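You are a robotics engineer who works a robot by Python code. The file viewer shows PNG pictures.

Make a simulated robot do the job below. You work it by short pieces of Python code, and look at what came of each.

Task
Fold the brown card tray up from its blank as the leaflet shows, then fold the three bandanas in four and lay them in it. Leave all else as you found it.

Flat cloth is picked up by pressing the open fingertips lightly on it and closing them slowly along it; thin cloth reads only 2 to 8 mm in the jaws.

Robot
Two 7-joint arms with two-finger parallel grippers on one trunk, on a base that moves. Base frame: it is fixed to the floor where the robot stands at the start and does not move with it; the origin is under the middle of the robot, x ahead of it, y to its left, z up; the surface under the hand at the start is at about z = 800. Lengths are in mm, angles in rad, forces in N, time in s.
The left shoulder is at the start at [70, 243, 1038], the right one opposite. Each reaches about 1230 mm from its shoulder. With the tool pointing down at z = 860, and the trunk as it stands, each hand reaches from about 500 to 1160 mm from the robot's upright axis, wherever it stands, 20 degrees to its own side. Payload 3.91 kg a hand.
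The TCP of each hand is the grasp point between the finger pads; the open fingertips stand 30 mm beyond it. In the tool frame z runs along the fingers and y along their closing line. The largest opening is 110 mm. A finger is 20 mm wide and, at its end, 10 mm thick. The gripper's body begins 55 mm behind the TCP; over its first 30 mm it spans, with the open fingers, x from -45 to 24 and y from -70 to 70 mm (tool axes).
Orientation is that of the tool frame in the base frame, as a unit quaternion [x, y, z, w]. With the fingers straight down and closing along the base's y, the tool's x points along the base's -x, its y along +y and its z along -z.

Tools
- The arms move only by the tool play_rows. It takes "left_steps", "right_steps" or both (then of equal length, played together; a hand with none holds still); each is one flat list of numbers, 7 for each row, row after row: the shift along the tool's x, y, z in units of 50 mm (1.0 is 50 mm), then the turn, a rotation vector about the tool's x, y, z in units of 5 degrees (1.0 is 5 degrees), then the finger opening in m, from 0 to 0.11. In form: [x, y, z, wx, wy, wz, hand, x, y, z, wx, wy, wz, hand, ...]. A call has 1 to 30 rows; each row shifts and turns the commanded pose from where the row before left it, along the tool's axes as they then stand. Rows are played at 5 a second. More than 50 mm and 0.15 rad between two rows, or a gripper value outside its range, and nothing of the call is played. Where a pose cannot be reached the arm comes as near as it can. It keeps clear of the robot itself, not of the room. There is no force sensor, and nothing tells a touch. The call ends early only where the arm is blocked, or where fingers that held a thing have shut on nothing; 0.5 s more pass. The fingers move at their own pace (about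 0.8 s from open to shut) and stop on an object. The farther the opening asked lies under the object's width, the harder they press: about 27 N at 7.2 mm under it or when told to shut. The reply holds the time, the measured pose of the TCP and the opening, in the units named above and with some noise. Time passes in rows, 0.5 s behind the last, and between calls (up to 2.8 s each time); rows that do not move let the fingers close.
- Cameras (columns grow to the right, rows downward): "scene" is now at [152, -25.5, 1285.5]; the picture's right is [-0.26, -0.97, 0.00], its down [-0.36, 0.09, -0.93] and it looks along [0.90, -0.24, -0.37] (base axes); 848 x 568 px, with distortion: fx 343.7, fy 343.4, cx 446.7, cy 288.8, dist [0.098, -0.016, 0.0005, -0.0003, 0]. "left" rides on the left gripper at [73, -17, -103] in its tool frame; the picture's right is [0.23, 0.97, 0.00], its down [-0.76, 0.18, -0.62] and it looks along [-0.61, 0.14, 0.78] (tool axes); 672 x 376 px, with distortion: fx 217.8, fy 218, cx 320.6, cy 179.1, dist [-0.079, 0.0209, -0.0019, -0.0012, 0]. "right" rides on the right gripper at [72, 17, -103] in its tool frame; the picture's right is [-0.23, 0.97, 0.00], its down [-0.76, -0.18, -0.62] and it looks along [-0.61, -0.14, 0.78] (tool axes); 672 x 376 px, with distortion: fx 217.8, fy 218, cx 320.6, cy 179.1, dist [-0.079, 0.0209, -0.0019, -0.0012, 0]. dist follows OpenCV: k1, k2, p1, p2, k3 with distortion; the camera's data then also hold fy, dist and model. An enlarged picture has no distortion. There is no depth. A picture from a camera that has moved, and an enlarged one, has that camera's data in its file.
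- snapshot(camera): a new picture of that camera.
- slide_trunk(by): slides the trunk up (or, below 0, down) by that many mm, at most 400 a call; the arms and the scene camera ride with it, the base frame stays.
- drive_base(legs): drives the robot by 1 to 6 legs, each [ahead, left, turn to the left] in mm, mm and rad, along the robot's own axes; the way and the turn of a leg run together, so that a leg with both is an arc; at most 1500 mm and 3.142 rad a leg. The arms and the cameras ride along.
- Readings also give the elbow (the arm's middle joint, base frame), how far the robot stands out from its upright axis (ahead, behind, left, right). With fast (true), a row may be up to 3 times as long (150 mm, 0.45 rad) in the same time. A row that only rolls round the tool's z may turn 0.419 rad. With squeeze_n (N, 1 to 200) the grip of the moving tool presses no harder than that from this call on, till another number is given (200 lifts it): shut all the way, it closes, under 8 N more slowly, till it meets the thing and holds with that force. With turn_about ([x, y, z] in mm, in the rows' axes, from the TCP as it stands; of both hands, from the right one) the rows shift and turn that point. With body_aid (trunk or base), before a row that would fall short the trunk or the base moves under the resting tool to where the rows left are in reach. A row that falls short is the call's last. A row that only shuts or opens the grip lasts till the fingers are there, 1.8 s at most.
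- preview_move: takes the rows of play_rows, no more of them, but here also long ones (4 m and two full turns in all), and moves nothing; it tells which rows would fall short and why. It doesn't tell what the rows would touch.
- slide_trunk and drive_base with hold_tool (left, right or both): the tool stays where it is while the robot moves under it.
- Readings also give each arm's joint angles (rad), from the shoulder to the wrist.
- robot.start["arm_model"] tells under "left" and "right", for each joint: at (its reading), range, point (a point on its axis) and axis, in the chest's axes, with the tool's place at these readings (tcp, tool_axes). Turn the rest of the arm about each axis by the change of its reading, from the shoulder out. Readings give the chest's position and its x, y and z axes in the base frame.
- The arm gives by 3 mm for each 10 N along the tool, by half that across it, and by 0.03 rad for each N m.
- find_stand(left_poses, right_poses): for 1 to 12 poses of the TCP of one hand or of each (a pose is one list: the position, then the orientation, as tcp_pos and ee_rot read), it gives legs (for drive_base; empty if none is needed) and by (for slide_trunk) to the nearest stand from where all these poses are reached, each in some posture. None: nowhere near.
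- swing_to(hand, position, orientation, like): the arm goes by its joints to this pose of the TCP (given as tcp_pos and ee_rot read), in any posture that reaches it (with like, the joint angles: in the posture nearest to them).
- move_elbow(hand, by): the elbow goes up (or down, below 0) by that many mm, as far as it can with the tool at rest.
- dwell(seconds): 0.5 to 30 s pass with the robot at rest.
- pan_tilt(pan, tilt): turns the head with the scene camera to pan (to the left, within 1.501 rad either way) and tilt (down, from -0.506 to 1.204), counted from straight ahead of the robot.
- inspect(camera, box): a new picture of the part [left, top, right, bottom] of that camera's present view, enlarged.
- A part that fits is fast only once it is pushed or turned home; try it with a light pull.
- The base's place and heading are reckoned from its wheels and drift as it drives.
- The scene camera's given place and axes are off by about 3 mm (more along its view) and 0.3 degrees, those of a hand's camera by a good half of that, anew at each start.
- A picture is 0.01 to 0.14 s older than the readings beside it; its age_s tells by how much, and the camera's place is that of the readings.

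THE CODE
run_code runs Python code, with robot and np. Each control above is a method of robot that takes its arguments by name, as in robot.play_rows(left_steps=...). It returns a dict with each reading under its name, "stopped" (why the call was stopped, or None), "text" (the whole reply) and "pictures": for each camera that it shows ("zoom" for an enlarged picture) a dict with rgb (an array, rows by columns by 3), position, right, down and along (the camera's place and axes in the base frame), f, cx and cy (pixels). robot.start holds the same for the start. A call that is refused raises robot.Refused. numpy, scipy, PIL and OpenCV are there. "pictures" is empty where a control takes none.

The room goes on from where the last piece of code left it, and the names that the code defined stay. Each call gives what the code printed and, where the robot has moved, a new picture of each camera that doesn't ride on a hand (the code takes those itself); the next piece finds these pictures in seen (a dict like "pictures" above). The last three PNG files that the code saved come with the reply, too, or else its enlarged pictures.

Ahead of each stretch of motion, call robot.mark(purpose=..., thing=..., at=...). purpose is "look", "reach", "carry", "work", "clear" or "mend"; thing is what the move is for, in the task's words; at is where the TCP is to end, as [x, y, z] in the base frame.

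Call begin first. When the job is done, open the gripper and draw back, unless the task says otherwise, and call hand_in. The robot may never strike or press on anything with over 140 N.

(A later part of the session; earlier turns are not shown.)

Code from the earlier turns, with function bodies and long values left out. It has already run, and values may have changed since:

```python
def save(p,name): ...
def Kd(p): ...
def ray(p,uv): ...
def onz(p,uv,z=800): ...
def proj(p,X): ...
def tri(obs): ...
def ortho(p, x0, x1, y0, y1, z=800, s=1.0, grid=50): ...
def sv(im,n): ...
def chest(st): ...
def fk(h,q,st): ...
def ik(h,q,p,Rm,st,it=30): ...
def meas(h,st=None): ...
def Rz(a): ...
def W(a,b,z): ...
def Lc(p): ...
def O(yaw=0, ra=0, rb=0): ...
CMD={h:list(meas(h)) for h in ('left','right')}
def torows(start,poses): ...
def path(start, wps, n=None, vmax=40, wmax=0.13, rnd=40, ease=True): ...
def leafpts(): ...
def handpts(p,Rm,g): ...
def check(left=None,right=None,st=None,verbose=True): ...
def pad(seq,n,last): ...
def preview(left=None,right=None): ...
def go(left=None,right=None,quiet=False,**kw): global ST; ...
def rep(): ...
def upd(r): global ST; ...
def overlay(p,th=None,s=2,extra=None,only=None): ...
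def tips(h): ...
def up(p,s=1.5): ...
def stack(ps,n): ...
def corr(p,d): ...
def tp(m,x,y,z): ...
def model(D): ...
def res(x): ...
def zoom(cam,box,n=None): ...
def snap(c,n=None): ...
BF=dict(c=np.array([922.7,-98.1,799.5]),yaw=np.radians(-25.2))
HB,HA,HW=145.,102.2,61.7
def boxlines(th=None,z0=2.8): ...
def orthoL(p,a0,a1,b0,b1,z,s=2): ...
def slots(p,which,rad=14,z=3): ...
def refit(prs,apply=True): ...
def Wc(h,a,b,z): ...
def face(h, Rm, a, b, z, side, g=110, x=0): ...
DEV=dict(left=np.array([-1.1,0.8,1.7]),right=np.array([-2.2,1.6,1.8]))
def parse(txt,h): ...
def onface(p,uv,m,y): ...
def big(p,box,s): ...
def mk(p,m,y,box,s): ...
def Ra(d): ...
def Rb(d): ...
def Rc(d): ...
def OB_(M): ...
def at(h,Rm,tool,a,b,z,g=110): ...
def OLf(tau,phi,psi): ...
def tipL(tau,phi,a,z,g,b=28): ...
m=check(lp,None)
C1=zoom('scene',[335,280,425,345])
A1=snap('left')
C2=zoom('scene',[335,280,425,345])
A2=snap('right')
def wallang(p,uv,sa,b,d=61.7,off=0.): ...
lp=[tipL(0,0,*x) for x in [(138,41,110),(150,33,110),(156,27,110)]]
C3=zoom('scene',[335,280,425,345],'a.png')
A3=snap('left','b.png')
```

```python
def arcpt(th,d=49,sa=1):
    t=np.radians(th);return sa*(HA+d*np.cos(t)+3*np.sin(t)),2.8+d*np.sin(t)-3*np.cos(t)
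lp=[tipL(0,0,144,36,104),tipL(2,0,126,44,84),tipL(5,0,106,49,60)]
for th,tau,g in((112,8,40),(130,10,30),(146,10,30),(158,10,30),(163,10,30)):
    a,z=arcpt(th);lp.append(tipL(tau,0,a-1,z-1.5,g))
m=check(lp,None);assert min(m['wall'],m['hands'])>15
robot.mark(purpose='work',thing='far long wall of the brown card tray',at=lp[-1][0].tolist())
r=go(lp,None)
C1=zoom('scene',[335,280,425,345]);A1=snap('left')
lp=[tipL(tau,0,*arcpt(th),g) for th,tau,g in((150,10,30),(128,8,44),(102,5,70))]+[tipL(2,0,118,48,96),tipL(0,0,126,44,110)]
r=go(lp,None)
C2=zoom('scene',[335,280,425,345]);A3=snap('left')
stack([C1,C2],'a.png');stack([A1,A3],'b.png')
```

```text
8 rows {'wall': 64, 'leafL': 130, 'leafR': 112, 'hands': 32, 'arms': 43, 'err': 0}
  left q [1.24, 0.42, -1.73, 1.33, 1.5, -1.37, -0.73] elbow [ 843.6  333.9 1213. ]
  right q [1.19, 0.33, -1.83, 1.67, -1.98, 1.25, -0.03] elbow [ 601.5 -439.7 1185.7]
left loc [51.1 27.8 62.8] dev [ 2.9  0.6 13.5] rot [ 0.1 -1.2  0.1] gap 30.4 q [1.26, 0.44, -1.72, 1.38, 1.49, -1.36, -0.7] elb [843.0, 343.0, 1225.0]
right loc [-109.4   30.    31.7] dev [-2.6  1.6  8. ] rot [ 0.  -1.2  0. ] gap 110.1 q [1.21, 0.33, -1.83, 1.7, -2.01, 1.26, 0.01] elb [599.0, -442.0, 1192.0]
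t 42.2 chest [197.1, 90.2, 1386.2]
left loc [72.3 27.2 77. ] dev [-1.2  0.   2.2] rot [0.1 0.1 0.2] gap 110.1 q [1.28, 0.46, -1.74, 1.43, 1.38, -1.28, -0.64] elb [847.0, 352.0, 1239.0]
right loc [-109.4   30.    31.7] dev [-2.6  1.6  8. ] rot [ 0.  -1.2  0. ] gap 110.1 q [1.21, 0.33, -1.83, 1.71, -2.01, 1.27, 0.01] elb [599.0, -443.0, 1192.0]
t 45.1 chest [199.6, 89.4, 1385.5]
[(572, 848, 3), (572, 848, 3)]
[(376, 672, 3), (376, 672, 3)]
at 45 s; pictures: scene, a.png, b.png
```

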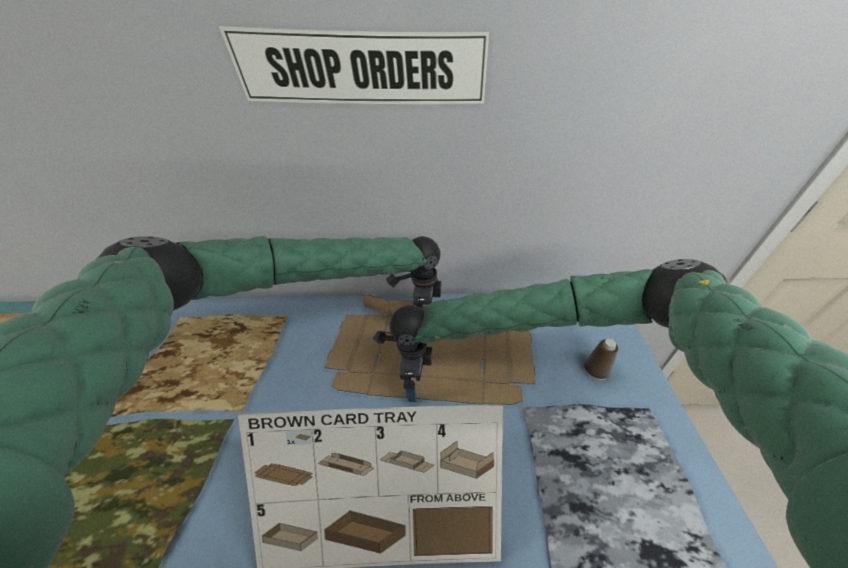

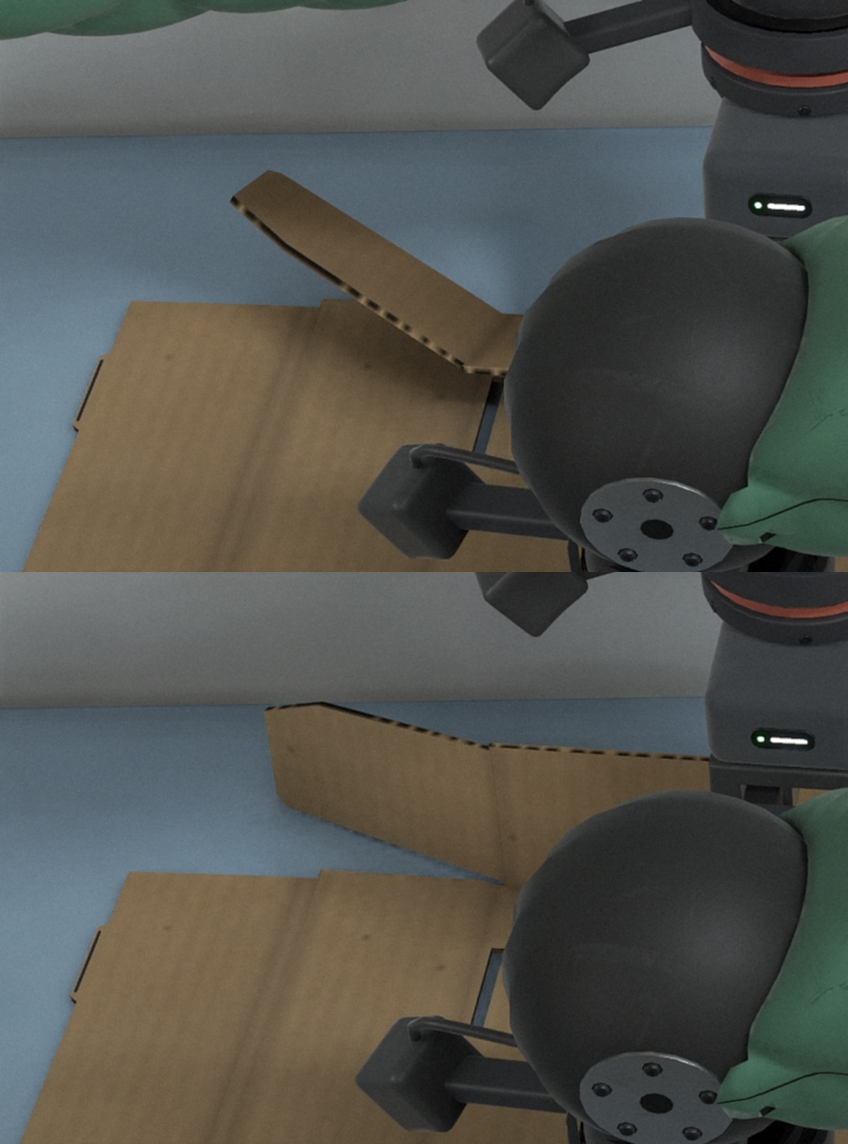

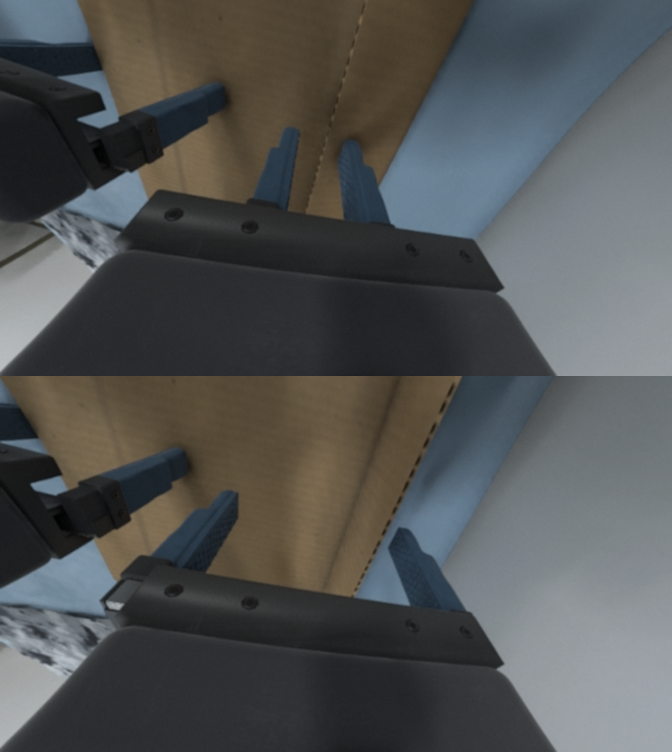

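```python
print(wallang(C1,(467,371),1,145,off=1.5),wallang(C2,(491,748-572),1,145))
def earpt(sa,sb,th,f,s,l,off=0):
    t=np.radians(th);f=np.radians(f);d=np.array([sa*np.cos(t),0,np.sin(t)]);nn=np.array([-sa*np.sin(t),0,np.cos(t)]);eb=np.array([0,sb,0.])
    dd=eb*np.cos(f)+nn*np.sin(f);n2=-eb*np.sin(f)+nn*np.cos(f)
    return np.array([sa*HA,sb*(HB-1),2.8])+d*s+dd*l-n2*off
def earang(p,uv,sa,sb,th,s=44.5,l=97.5):
    return min((round(float(np.linalg.norm(proj(p,W(*earpt(sa,sb,th,f,s,l)))[0]-uv)),1),f) for f in np.arange(-70,185,.5))
print(earang(C1,(233,203),1,1,149),earang(C2,(265,711-572),1,1,83))
Z=zoom('scene',[470,280,560,345],'a.png');Rz_=zoom('right',[500,120,672,300],'b.png')
sv(overlay(snap('left'),dict(F=83,eLF=-20)),'c.png')
```

```text
(np.float64(3.9515030402724483), np.float64(152.25)) (np.float64(1.9012793416238847), np.float64(84.0))
(4.8, np.float64(-28.5)) (3.5, np.float64(-20.0))
at 45 s; pictures: a.png, b.png, c.png
```

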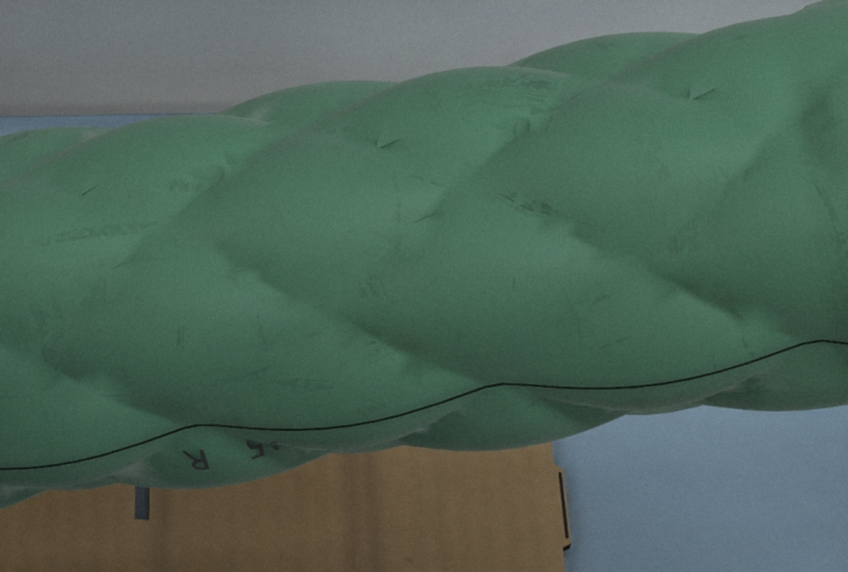

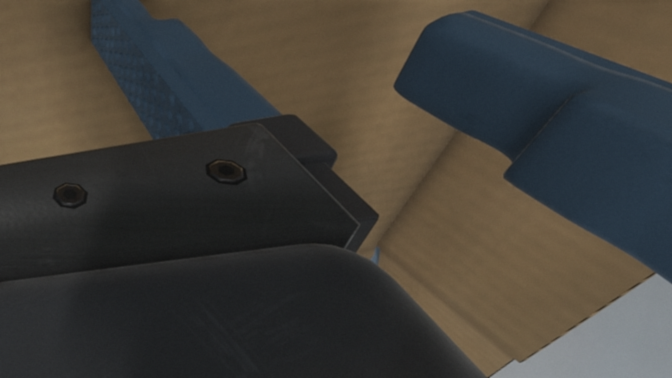

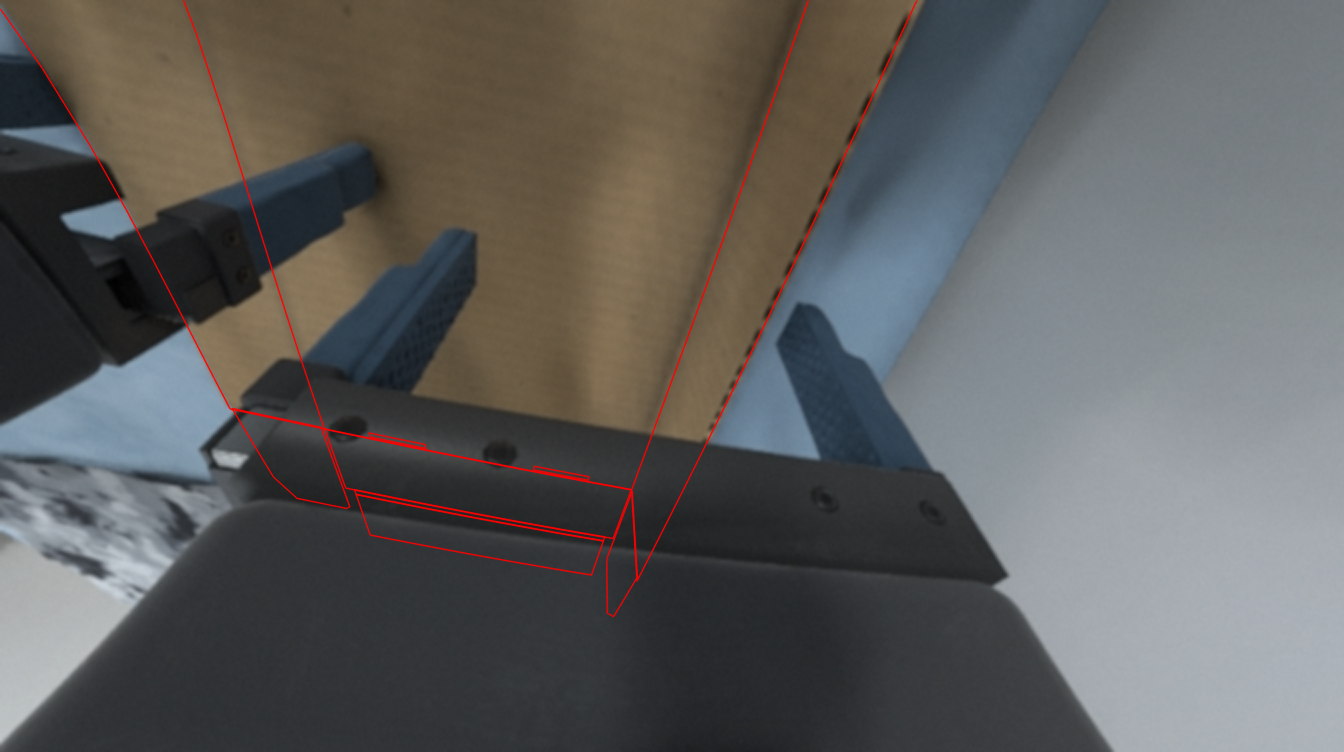

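```python
def ORt(tau,phi,psi): return OB_(Rb(-tau)@Ra(phi)@Rc(-psi)@Rb(-2.6)@Rc(-90))
c1r=(10,-55,29)
lp=[tipL(1,0,119,32,110),tipL(2.5,0,112,16,110),tipL(3.6,0,108,5,110),tipL(3.6,0,106,0,110),tipL(3.6,0,104,0,110),tipL(3.6,0,103,0,110)]
rp=[at('right',O(-90,0,0),(0,-55,30),-164,30,-4.5),at('right',ORt(-1.5,0,1.5),c1r,-165,39,0),at('right',ORt(0,0,5),c1r,-165.5,38,0.5),at('right',ORt(0,0,5),c1r,-164.5,37,-0.2),at('right',ORt(0,0,5),c1r,-162.5,37,-0.2),at('right',ORt(0,0,5),c1r,-161,37,-0.2)]
rp2=[at('right',ORt(t,f,5),c1r,-161,37,z) for t,f,z in ((0.5,0,4),(2,5,9),(4,12,13),(6,19,15),(7.5,26,16),(8,31,16))]+[at('right',ORt(8,31,s),c1r,-161,37,16) for s in (2,0)]
m=check(pad(lp,14,None),rp+rp2);preview(pad(lp,14,None),rp+rp2);assert min(m['wall'],m['hands'],m['leafR'])>15
robot.mark(purpose='reach',thing='near long wall of the brown card tray',at=rp[-1][0].tolist())
r=go(lp,rp)
def devs(): return {h:(meas(h)[0]-CMD[h][0])@Rz(BF['yaw'])-DEV[h] for h in CMD}
d=devs();tot=d['left'][0]-d['right'][0];print('clamp give',tot,d)
B1=zoom('right',[190,110,320,200]);A1=zoom('left',[330,90,470,200]);stack([A1,B1],'a.png')
```

```text
14 rows {'wall': 90, 'leafL': 129, 'leafR': 86, 'hands': 21, 'arms': 38, 'err': 0}
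  left q [1.23, 0.43, -1.75, 1.37, 1.41, -1.27, -0.68] elbow [ 842.3  341.5 1210.1]
  right q [1.09, 0.55, -1.76, 1.85, -2.29, 0.74, 0.01] elbow [ 508.8 -529.2 1161.2]
every row is in reach
left loc [52.6 27.6 36.6] dev [-0.1  0.4  2.5] rot [ 0.1 -0.2  0.1] gap 110.1 q [1.25, 0.45, -1.76, 1.41, 1.4, -1.27, -0.65] elb [841.0, 349.0, 1220.0]
right loc [-109.6   22.3   32.5] dev [-3.3  1.6  3. ] rot [ 0.3  0.6 -0. ] gap 110.1 q [1.2, 0.35, -1.82, 1.73, -2.04, 1.27, 0.11] elb [593.0, -450.0, 1190.0]
t 46.7 chest [201.2, 89.2, 1386.3]
clamp give 2.1636182411081495 {'left': array([ 1. , -0.4,  0.8]), 'right': array([-1.1, -0. ,  1.2])}
[(378, 672, 3), (378, 672, 3)]
at 47 s; pictures: scene, a.png
```

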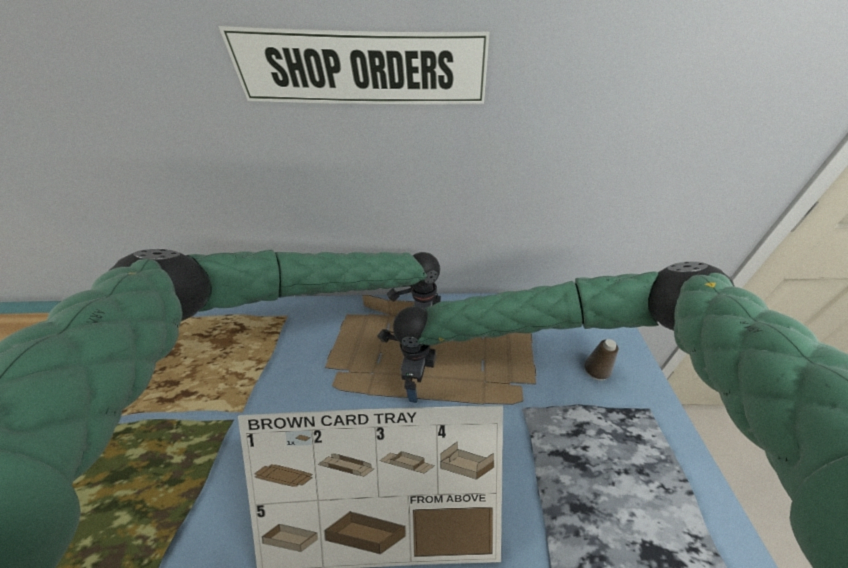

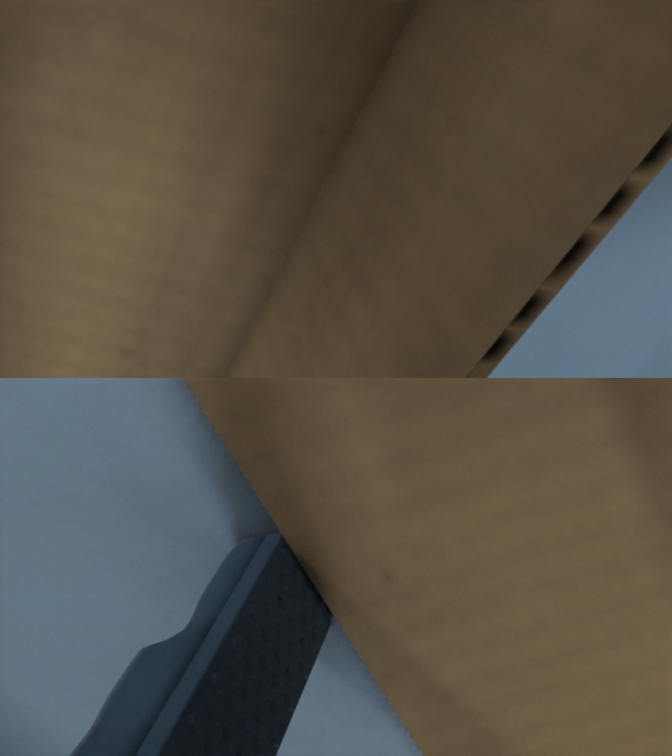

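```python
lp=[tipL(4,0,107,0.8,104),tipL(4.5,0,108,1,86),tipL(5,0,108,1,68),tipL(5.5,0,107,1,56),tipL(5.5,0,104,0.5,56),tipL(5.5,0,102,0.3,56),tipL(5.5,0,101,0.3,56)]
rp=[CMD['right']]*5+[at('right',ORt(0,0,5),c1r,-159.5,37,-0.2)]*2
rp=[tuple(x) for x in rp]
r=go(lp,rp)
d=devs();tot=d['left'][0]-d['right'][0];print('clamp give',tot,d)
assert 3.0<tot<6.5
rp2=[at('right',ORt(t,f,5),c1r,-159.3,37,z) for t,f,z in ((0.5,0,4),(2,5,9),(4,12,13),(6,19,15),(7.5,26,16),(8,31,16))]+[at('right',ORt(8,31,s),c1r,-159.3,37,16) for s in (2,0)]
robot.mark(purpose='work',thing='near long wall of the brown card tray',at=rp2[-1][0].tolist())
r=go(None,rp2)
d=devs();tot=d['left'][0]-d['right'][0];print('clamp give',tot,d)
B1=zoom('right',[190,110,320,200]);A1=snap('left');stack([A1,B1],'a.png');C1=zoom('scene',[325,270,545,415],'b.png')
```

```text
left loc [80.1 27.7 35. ] dev [1.5 0.5 2.8] rot [ 0.3 -0.3  0.2] gap 57.4 q [1.24, 0.4, -1.74, 1.3, 1.44, -1.3, -0.72] elb [841.0, 326.0, 1215.0]
right loc [-109.1   21.9   32.1] dev [-4.3  1.1  2.6] rot [0.2 0.9 0. ] gap 110.1 q [1.2, 0.35, -1.82, 1.73, -2.04, 1.27, 0.1] elb [593.0, -450.0, 1190.0]
t 48.2 chest [201.3, 89.1, 1386.3]
clamp give 4.732458994528459 {'left': array([ 2.6, -0.3,  1.1]), 'right': array([-2.1, -0.5,  0.8])}
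left loc [79.8 27.1 35. ] dev [ 1.2 -0.1  2.8] rot [ 0.3 -0.4  0.2] gap 57.3 q [1.24, 0.41, -1.74, 1.31, 1.44, -1.3, -0.72] elb [841.0, 327.0, 1215.0]
right loc [-111.8   11.    43.7] dev [-4.7  0.4  0.4] rot [-0.2  0.4  0.4] gap 110.1 q [1.09, 0.56, -1.75, 1.88, -2.31, 0.76, 0.02] elb [503.0, -531.0, 1160.0]
t 50.3 chest [201.1, 88.0, 1386.2]
clamp give 4.8634515575668065 {'left': array([ 2.3, -0.9,  1.1]), 'right': array([-2.5, -1.2, -1.4])}
[(376, 672, 3), (378, 672, 3)]
at 50 s; pictures: scene, a.png, b.png
```

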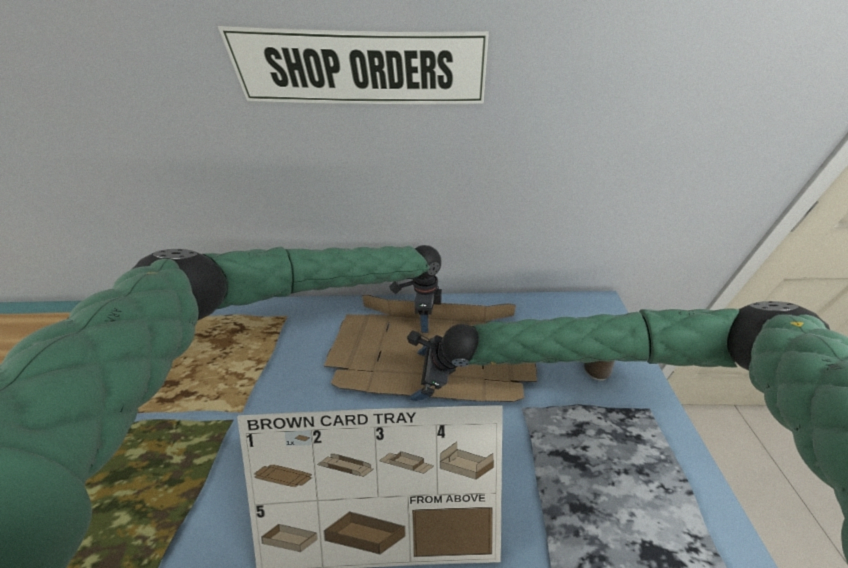

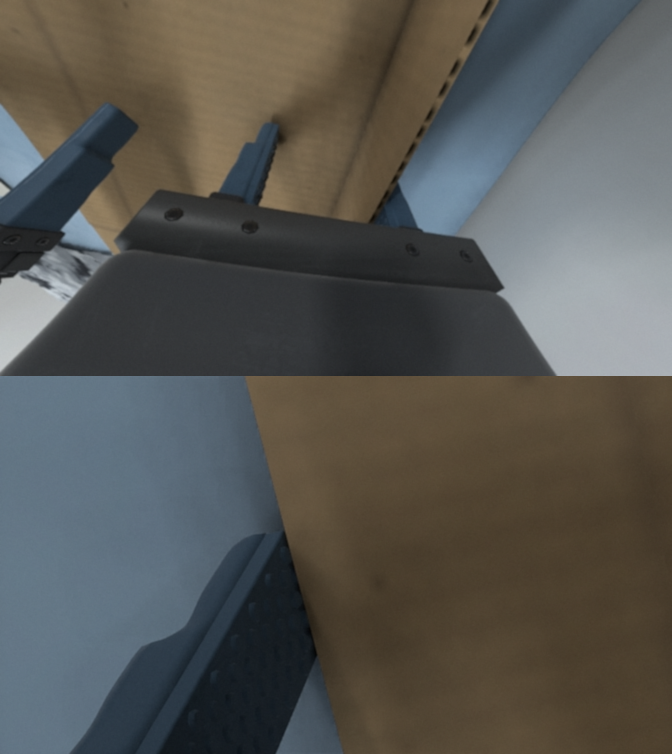

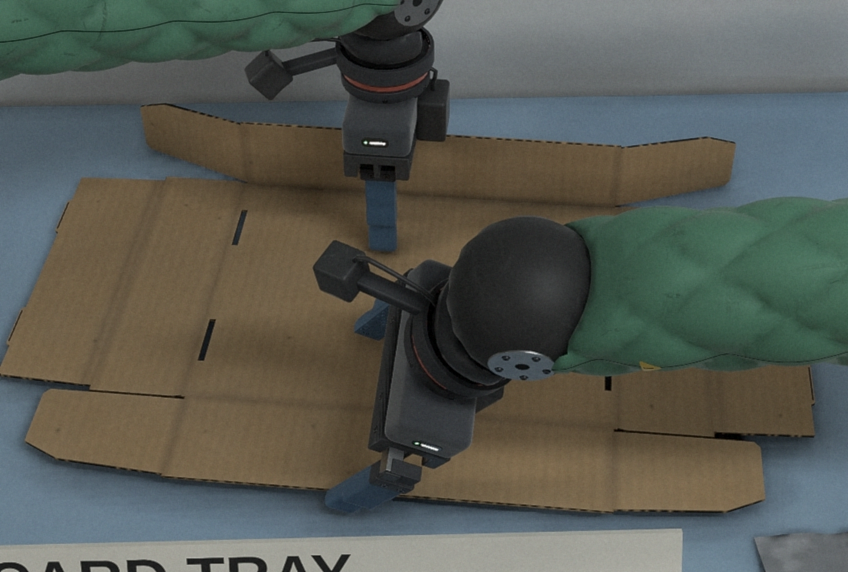

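```python
cpr=(0,-55,23);RRw=ORt(8,31,0)
DEV['right']=np.array([-2.2,1.0,1.0])
p=Lc(CMD['right'][0]+RRw@np.array(cpr))+DEV['right'];print(p)
bC=p[1]
rp=[at('right',RRw,cpr,-a,bC,z) for a,z in ((158,p[2]),(156.5,p[2]),(155.3,p[2]+1.8),(153,22.5),(150,30),(146.5,37),(142,43))]
lp=pad([tipL(t,0,101,z,56) for t,z in((4,-0.5),(1.5,-2.5),(-1,-4.5),(-1,-5))],7,None)
m=check(lp,rp,verbose=False);assert min(m['wall'],m['hands'],m['leafR'])>15
robot.mark(purpose='work',thing='near long wall of the brown card tray',at=rp[-1][0].tolist())
r=go(lp,rp)
d=devs();tot=d['left'][0]-d['right'][0];print('clamp give',tot,d)
assert tot>2.5
def tipR(tau,phi,a,z,g,b=28): return at('right',ORt(tau,phi,0),(0,-g/2,30),a,b,z,g)
rp=[tipR(*x) for x in [(8,29,-135,41.5,110),(8,25,-126,44.5,104),(8,20,-115,47,84),(9,15,-103,49,60)]]
for th,tau,phi,g in((106,11,10,40),(122,13,6,30),(136,15,3,28),(147,16,1,28),(154,16,0,28)):
    a,z=arcpt(th,sa=-1);rp.append(tipR(tau,phi,a+1,z-1,g))
m=check(None,rp);assert min(m['wall'],m['hands'],m['leafR'])>15
r=go(None,rp)
C1=zoom('scene',[320,330,420,405]);A1=snap('left');stack([C1,A1],'a.png')
```

```text
[-159.6   24.7   15.1]
left loc [77.9 27.1 32.1] dev [ 2.9 -0.1  8. ] rot [ 0.1 -0.4  0.3] gap 57.9 q [1.25, 0.43, -1.76, 1.37, 1.34, -1.21, -0.65] elb [841.0, 341.0, 1219.0]
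right loc [-95.3  11.1  71.8] dev [-5.8  0.5  0.7] rot [-0.4  0.6  0.5] gap 110.1 q [1.14, 0.56, -1.75, 1.88, -2.23, 0.77, -0.01] elb [513.0, -535.0, 1183.0]
t 52.1 chest [199.4, 88.4, 1386.3]
clamp give 7.666028046470378 {'left': array([ 4. , -0.9,  6.3]), 'right': array([-3.6, -0.5, -0.3])}
9 rows {'wall': 86, 'leafL': 127, 'leafR': 107, 'hands': 12, 'arms': 30, 'err': 0}
  left q [1.23, 0.41, -1.76, 1.33, 1.35, -1.2, -0.68] elbow [ 842.   332.8 1209.4]
  right q [1.26, 0.33, -1.87, 1.71, -2.28, 1.25, 0.12] elbow [ 612.6 -444.3 1217.8]
Traceback (most recent call last):
  File "code39", line 17, in <module>
    m=check(None,rp);assert min(m['wall'],m['hands'],m['leafR'])>15
                            ^^^^^^^^^^^^^^^^^^^^^^^^^^^^^^^^^^^^^^^
AssertionError
at 52 s; pictures: scene
```

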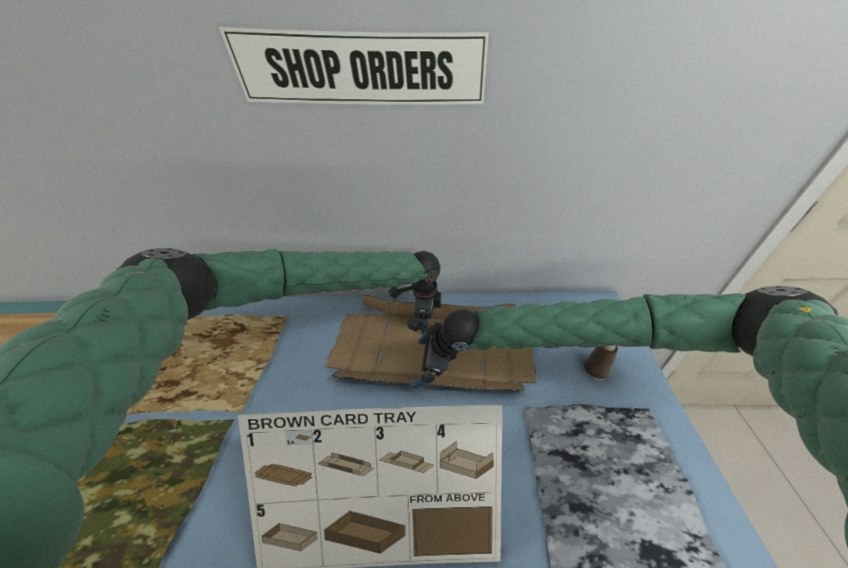

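```python
rp=[tipR(*x) for x in [(9,29,-135,41.5,104),(10,25,-126,44.5,88),(12,20,-115,47,68),(14,15,-103,49,48)]]
for th,tau,phi,g in((106,16,10,34),(122,18,6,28),(136,20,3,26),(147,21,1,26),(154,21,0,26)):
    a,z=arcpt(th,sa=-1);rp.append(tipR(tau,phi,a+1,z-1,g))
m=check(None,rp);assert min(m['wall'],m['hands'],m['leafR'])>15
robot.mark(purpose='work',thing='near long wall of the brown card tray',at=rp[-1][0].tolist())
r=go(None,rp)
C1=zoom('scene',[320,330,420,405]);A1=snap('left');stack([C1,A1],'a.png')
```

```text
9 rows {'wall': 86, 'leafL': 127, 'leafR': 94, 'hands': 22, 'arms': 47, 'err': 0}
  left q [1.23, 0.41, -1.76, 1.33, 1.35, -1.2, -0.68] elbow [ 842.   332.8 1209.4]
  right q [1.23, 0.33, -1.86, 1.74, -2.4, 1.29, 0.17] elbow [ 606.2 -445.4 1204.1]
left loc [77.5 27.2 32. ] dev [ 2.6 -0.   7.9] rot [-0.  -0.4  0. ] gap 57.8 q [1.25, 0.43, -1.76, 1.36, 1.34, -1.21, -0.65] elb [840.9, 340.0, 1219.0]
right loc [-61.7  27.7  64.5] dev [-5.3  0.7  6.8] rot [0.3 0.4 0.1] gap 25.9 q [1.24, 0.34, -1.85, 1.78, -2.4, 1.31, 0.18] elb [602.0, -449.0, 1209.0]
t 54.4 chest [198.7, 89.2, 1386.6]
[(572, 848, 3), (376, 672, 3)]
at 55 s; pictures: scene, a.png
```

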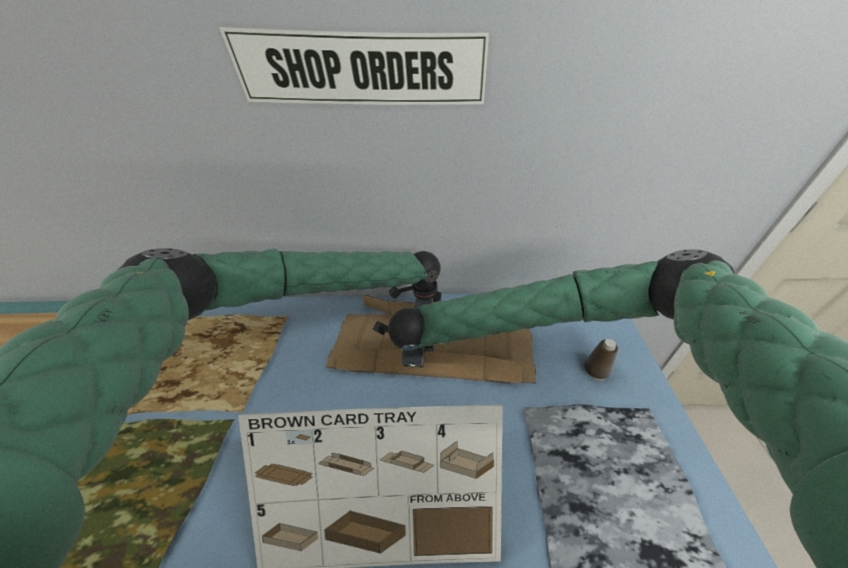

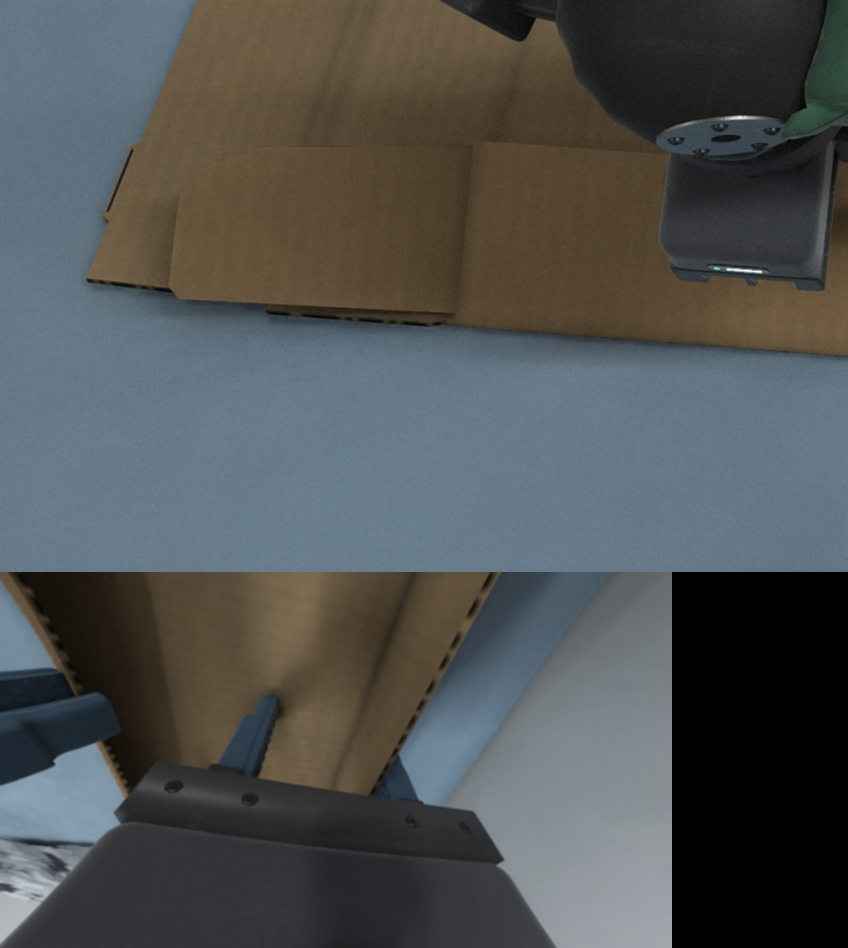

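```python
Z=zoom('scene',[345,290,515,405]);prs=slots(Z,[(1,1),(1,-1)])
tip=meas('right')[0]+meas('right')[1]@np.array([0,-13,30]);print('tip',Lc(tip))
for th in (140,145,150): print(th,arcpt(th,sa=-1))
sv(overlay(A1,dict(F=90,N=146)),'a.png');sv(overlay(C1,dict(F=90,N=146),s=1.3),'b.png')
```

```text
slot 1 1 None
slot 1 -1 None
tip [-61.8  27.8  31.8]
140 (np.float64(-66.59218511622971), np.float64(36.59472620399737))
145 (np.float64(-63.78227913889254), np.float64(33.36270151406823))
150 (np.float64(-61.264755214562506), np.float64(29.898076211353313))
at 55 s; pictures: a.png, b.png
```

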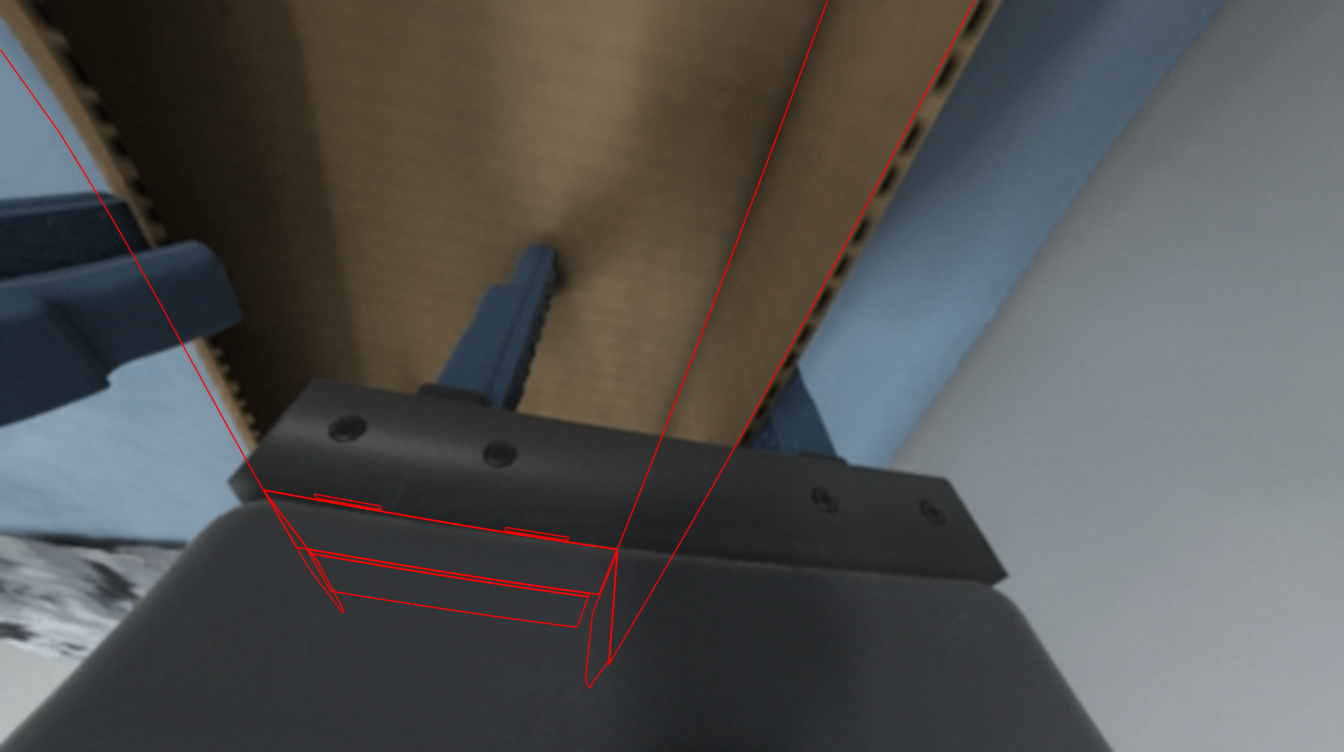

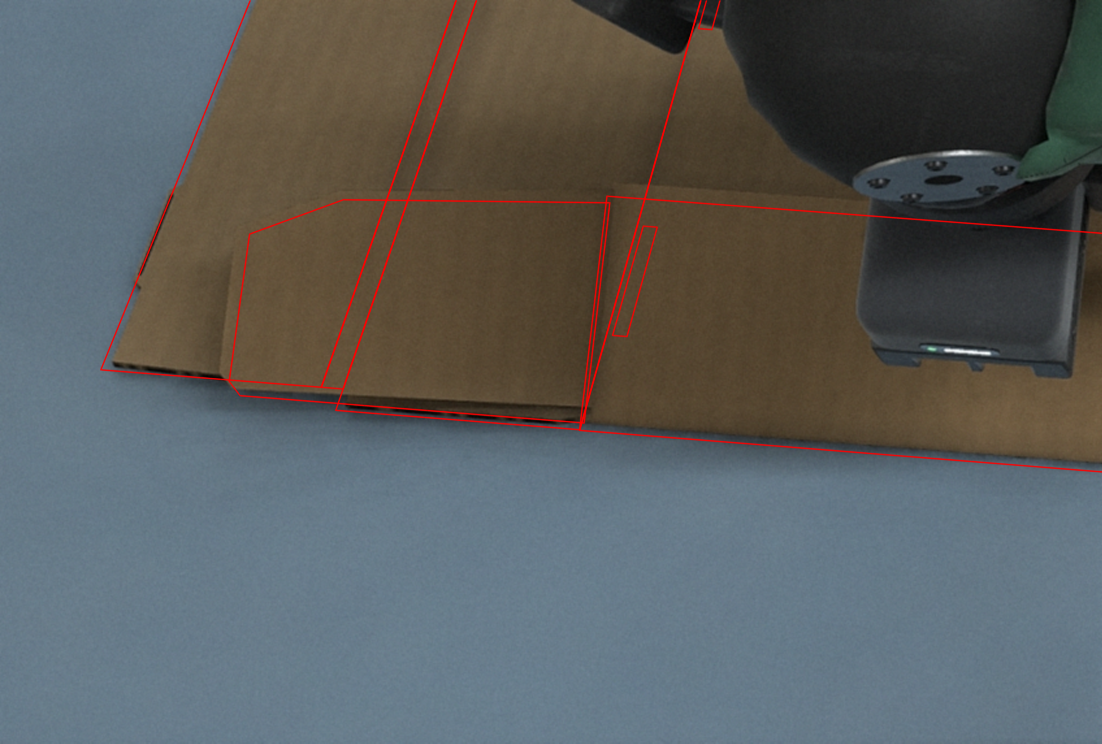

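```python
def stick(h,a,b,z,Rm,g=0): return at(h,Rm,(0,0,30),a,b,z,g)
a,z=arcpt(158,sa=-1)
rp=[tipR(21,0,a+1.5,z-1.5,26)]*2
for th,tau,g in((146,20,26),(126,17,28),(104,12,34),(84,6,44)):
    a,z=arcpt(th,sa=-1);rp.append(tipR(tau,0,a+2,z,g))
n0=len(rp)
RS=O(0,8,0)
rp+=path(rp[-1],[tipR(2,0,-122,85,50,b=15),stick('right',-135,-120,90,O(-35,4,0),15),stick('right',-140,-208,75,O(-5,8,0),0),stick('right',-140,-212,38,RS,0)],rnd=22,vmax=42,wmax=0.14)
m=check(None,rp);preview(None,rp);assert min(m['wall'],m['hands'],m['leafR'])>15
print([ (Lc(p+Rm@np.array([0,0,30])).round().tolist(),round(g*1000)) for p,Rm,g in rp[n0:]])
```

```text
20 rows {'wall': 86, 'leafL': 126, 'leafR': 68, 'hands': 20, 'arms': 31, 'err': 0}
  left q [1.23, 0.41, -1.76, 1.33, 1.35, -1.2, -0.68] elbow [ 841.3  332.5 1209.5]
  right q [1.37, 0.81, -2.03, 2.02, -1.97, 0.97, -1.72] elbow [ 439.4 -626.7 1292.1]
every row is in reach
[([-90.0, 20.0, 71.0], 47), ([-98.0, 2.0, 86.0], 47), ([-103.0, -17.0, 87.0], 42), ([-109.0, -37.0, 87.0], 37), ([-114.0, -56.0, 88.0], 32), ([-120.0, -76.0, 88.0], 27), ([-125.0, -95.0, 88.0], 22), ([-131.0, -115.0, 89.0], 17), ([-134.0, -137.0, 86.0], 12), ([-135.0, -160.0, 82.0], 8), ([-136.0, -183.0, 78.0], 4), ([-138.0, -205.0, 73.0], 1), ([-138.0, -211.0, 51.0], 0), ([-138.0, -213.0, 37.0], 0)]
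at 55 s; pictures: scene
```

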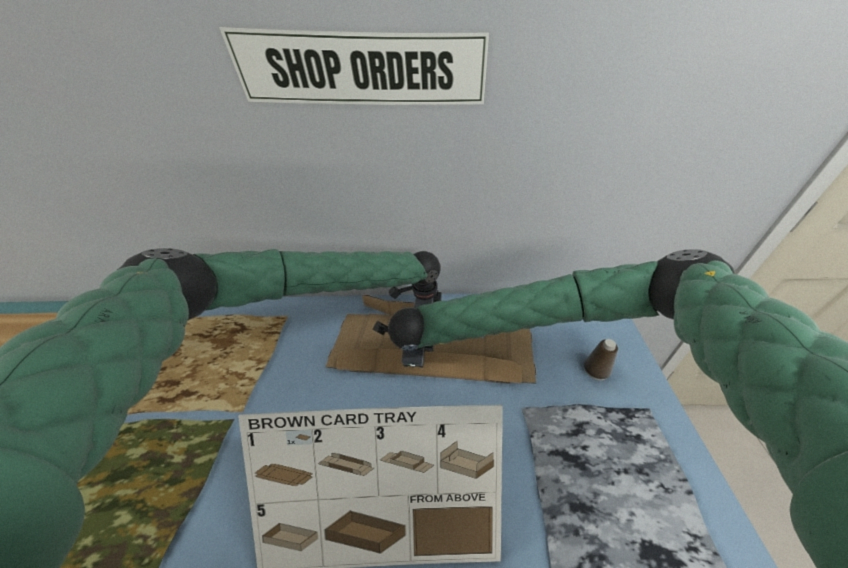

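```python
robot.mark(purpose='work',thing='near long wall of the brown card tray',at=rp[1][0].tolist())
rp=rp[:n0]
rp+=path(rp[-1],[tipR(2,0,-124,85,50,b=15),stick('right',-135,-110,90,O(-38,4,0),15),stick('right',-148,-208,76,RS,0)],rnd=22,vmax=42,wmax=0.14)
m=check(None,rp,verbose=False);assert min(m['wall'],m['hands'],m['leafR'])>15
r=go(None,rp[:n0],quiet=True)
robot.mark(purpose='reach',thing='near right ear of the brown card tray',at=rp[-1][0].tolist())
r=go(None,rp[n0:])
Z=zoom('scene',[320,280,550,420]);refit(slots(Z,[(1,1),(-1,1),(1,-1),(-1,-1)]))
sv(overlay(Z,dict(F=88,N=82,eLF=-20,eRF=-20),s=1.5),'a.png');Rr=snap('right');sv(overlay(Rr,dict(F=88,N=82,eLF=-20,eRF=-20)),'b.png')
```

```text
left loc [75.6 26.9 31.7] dev [ 0.6 -0.3  7.6] rot [0.3 0.3 0.2] gap 57.3 q [1.25, 0.43, -1.76, 1.37, 1.35, -1.22, -0.65] elb [841.0, 341.0, 1219.0]
right loc [-148.4 -212.3  106.5] dev [-2.6  0.8  1.8] rot [ 0.2 -0.1 -0.3] gap 0.0 q [1.42, 0.83, -2.01, 2.11, -1.97, 1.02, -1.66] elb [430.0, -635.0, 1313.0]
t 60.6 chest [198.8, 87.2, 1386.7]
slot 1 1 [ 53.7 139.7 161.2  36. ]
slot -1 1 [-54.2 139.3 166.3  36. ]
slot 1 -1 [  54.8 -142.8  180.2   36. ]
slot -1 -1 [ -52.8 -143.4  156.2   35.3]
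shift [ 0.4 -1.8] turn 0.25 res 0.1
BF [913.5 -96.4 800. ] -22.59
at 61 s; pictures: scene, a.png, b.png
```

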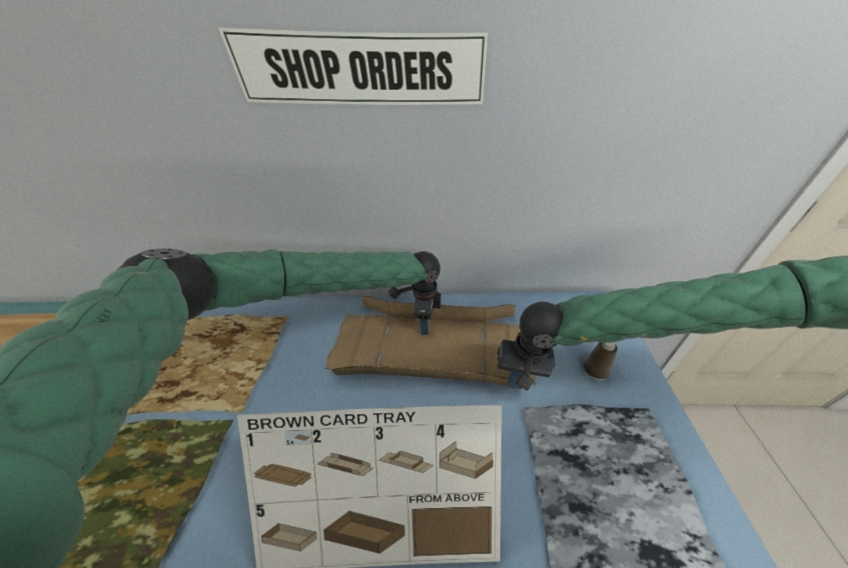

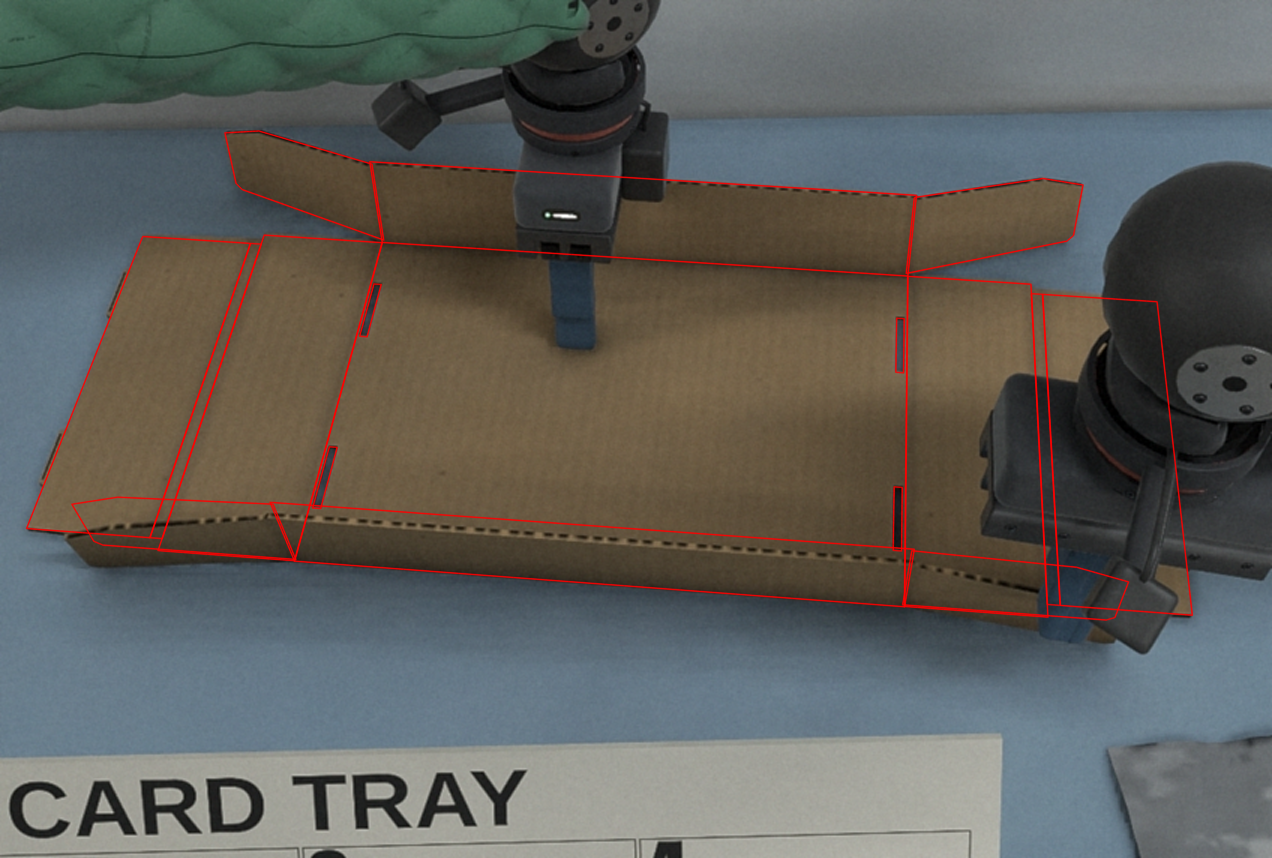

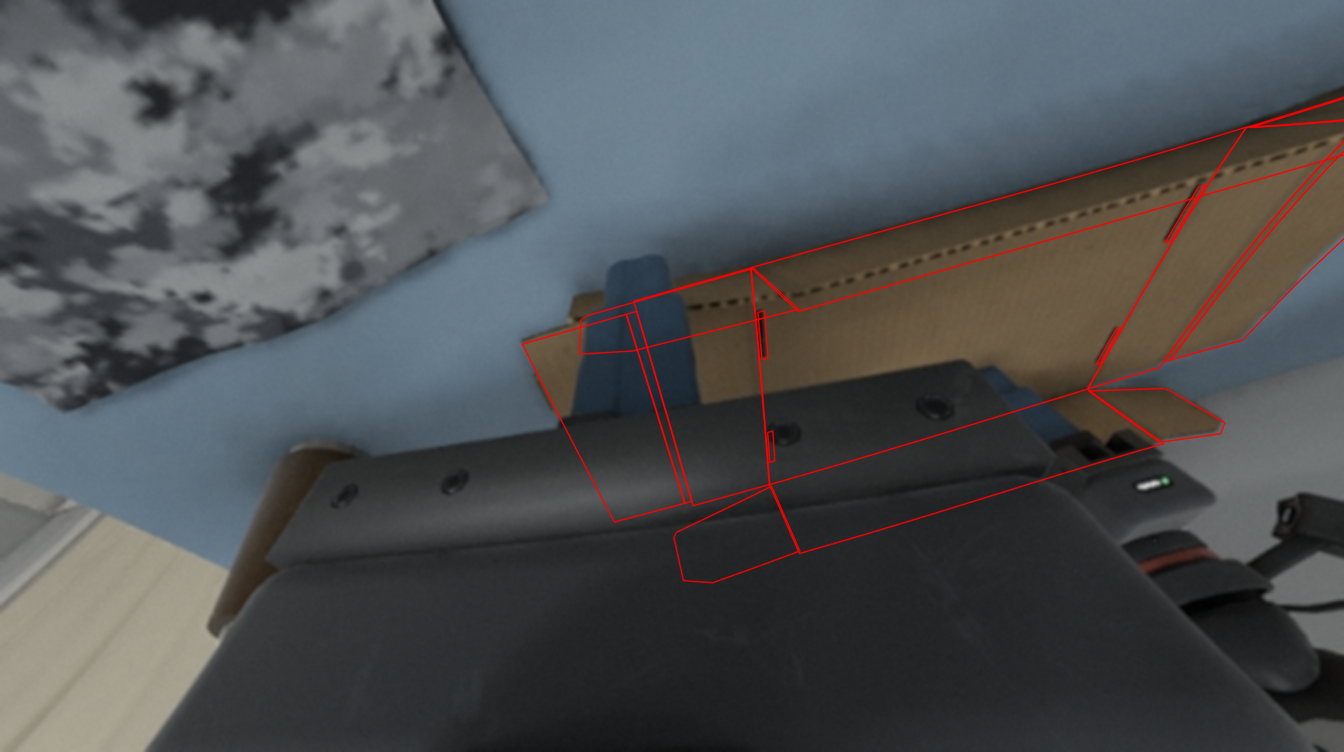

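```python
print(wallang(Z,np.array((272,516))/1.5,-1,145,off=1.5),wallang(Z,np.array((905,560))/1.5,-1,-145,off=1.5))
print(earang(Z,np.array((67,537))/1.5,-1,1,77))
sv(overlay(Rr,dict(F=88,N=76,eLF=-20,eRF=-20,eRN=-9,eLN=-9)),'a.png')
zoom('scene',[322,350,392,395],'b.png');zoom('scene',[345,290,405,330],'c.png')
```

```text
(np.float64(3.8535787046698284), np.float64(77.5)) (np.float64(5.602708607318544), np.float64(78.25))
(2.4, np.float64(-7.0))
at 61 s; pictures: a.png, b.png, c.png
```

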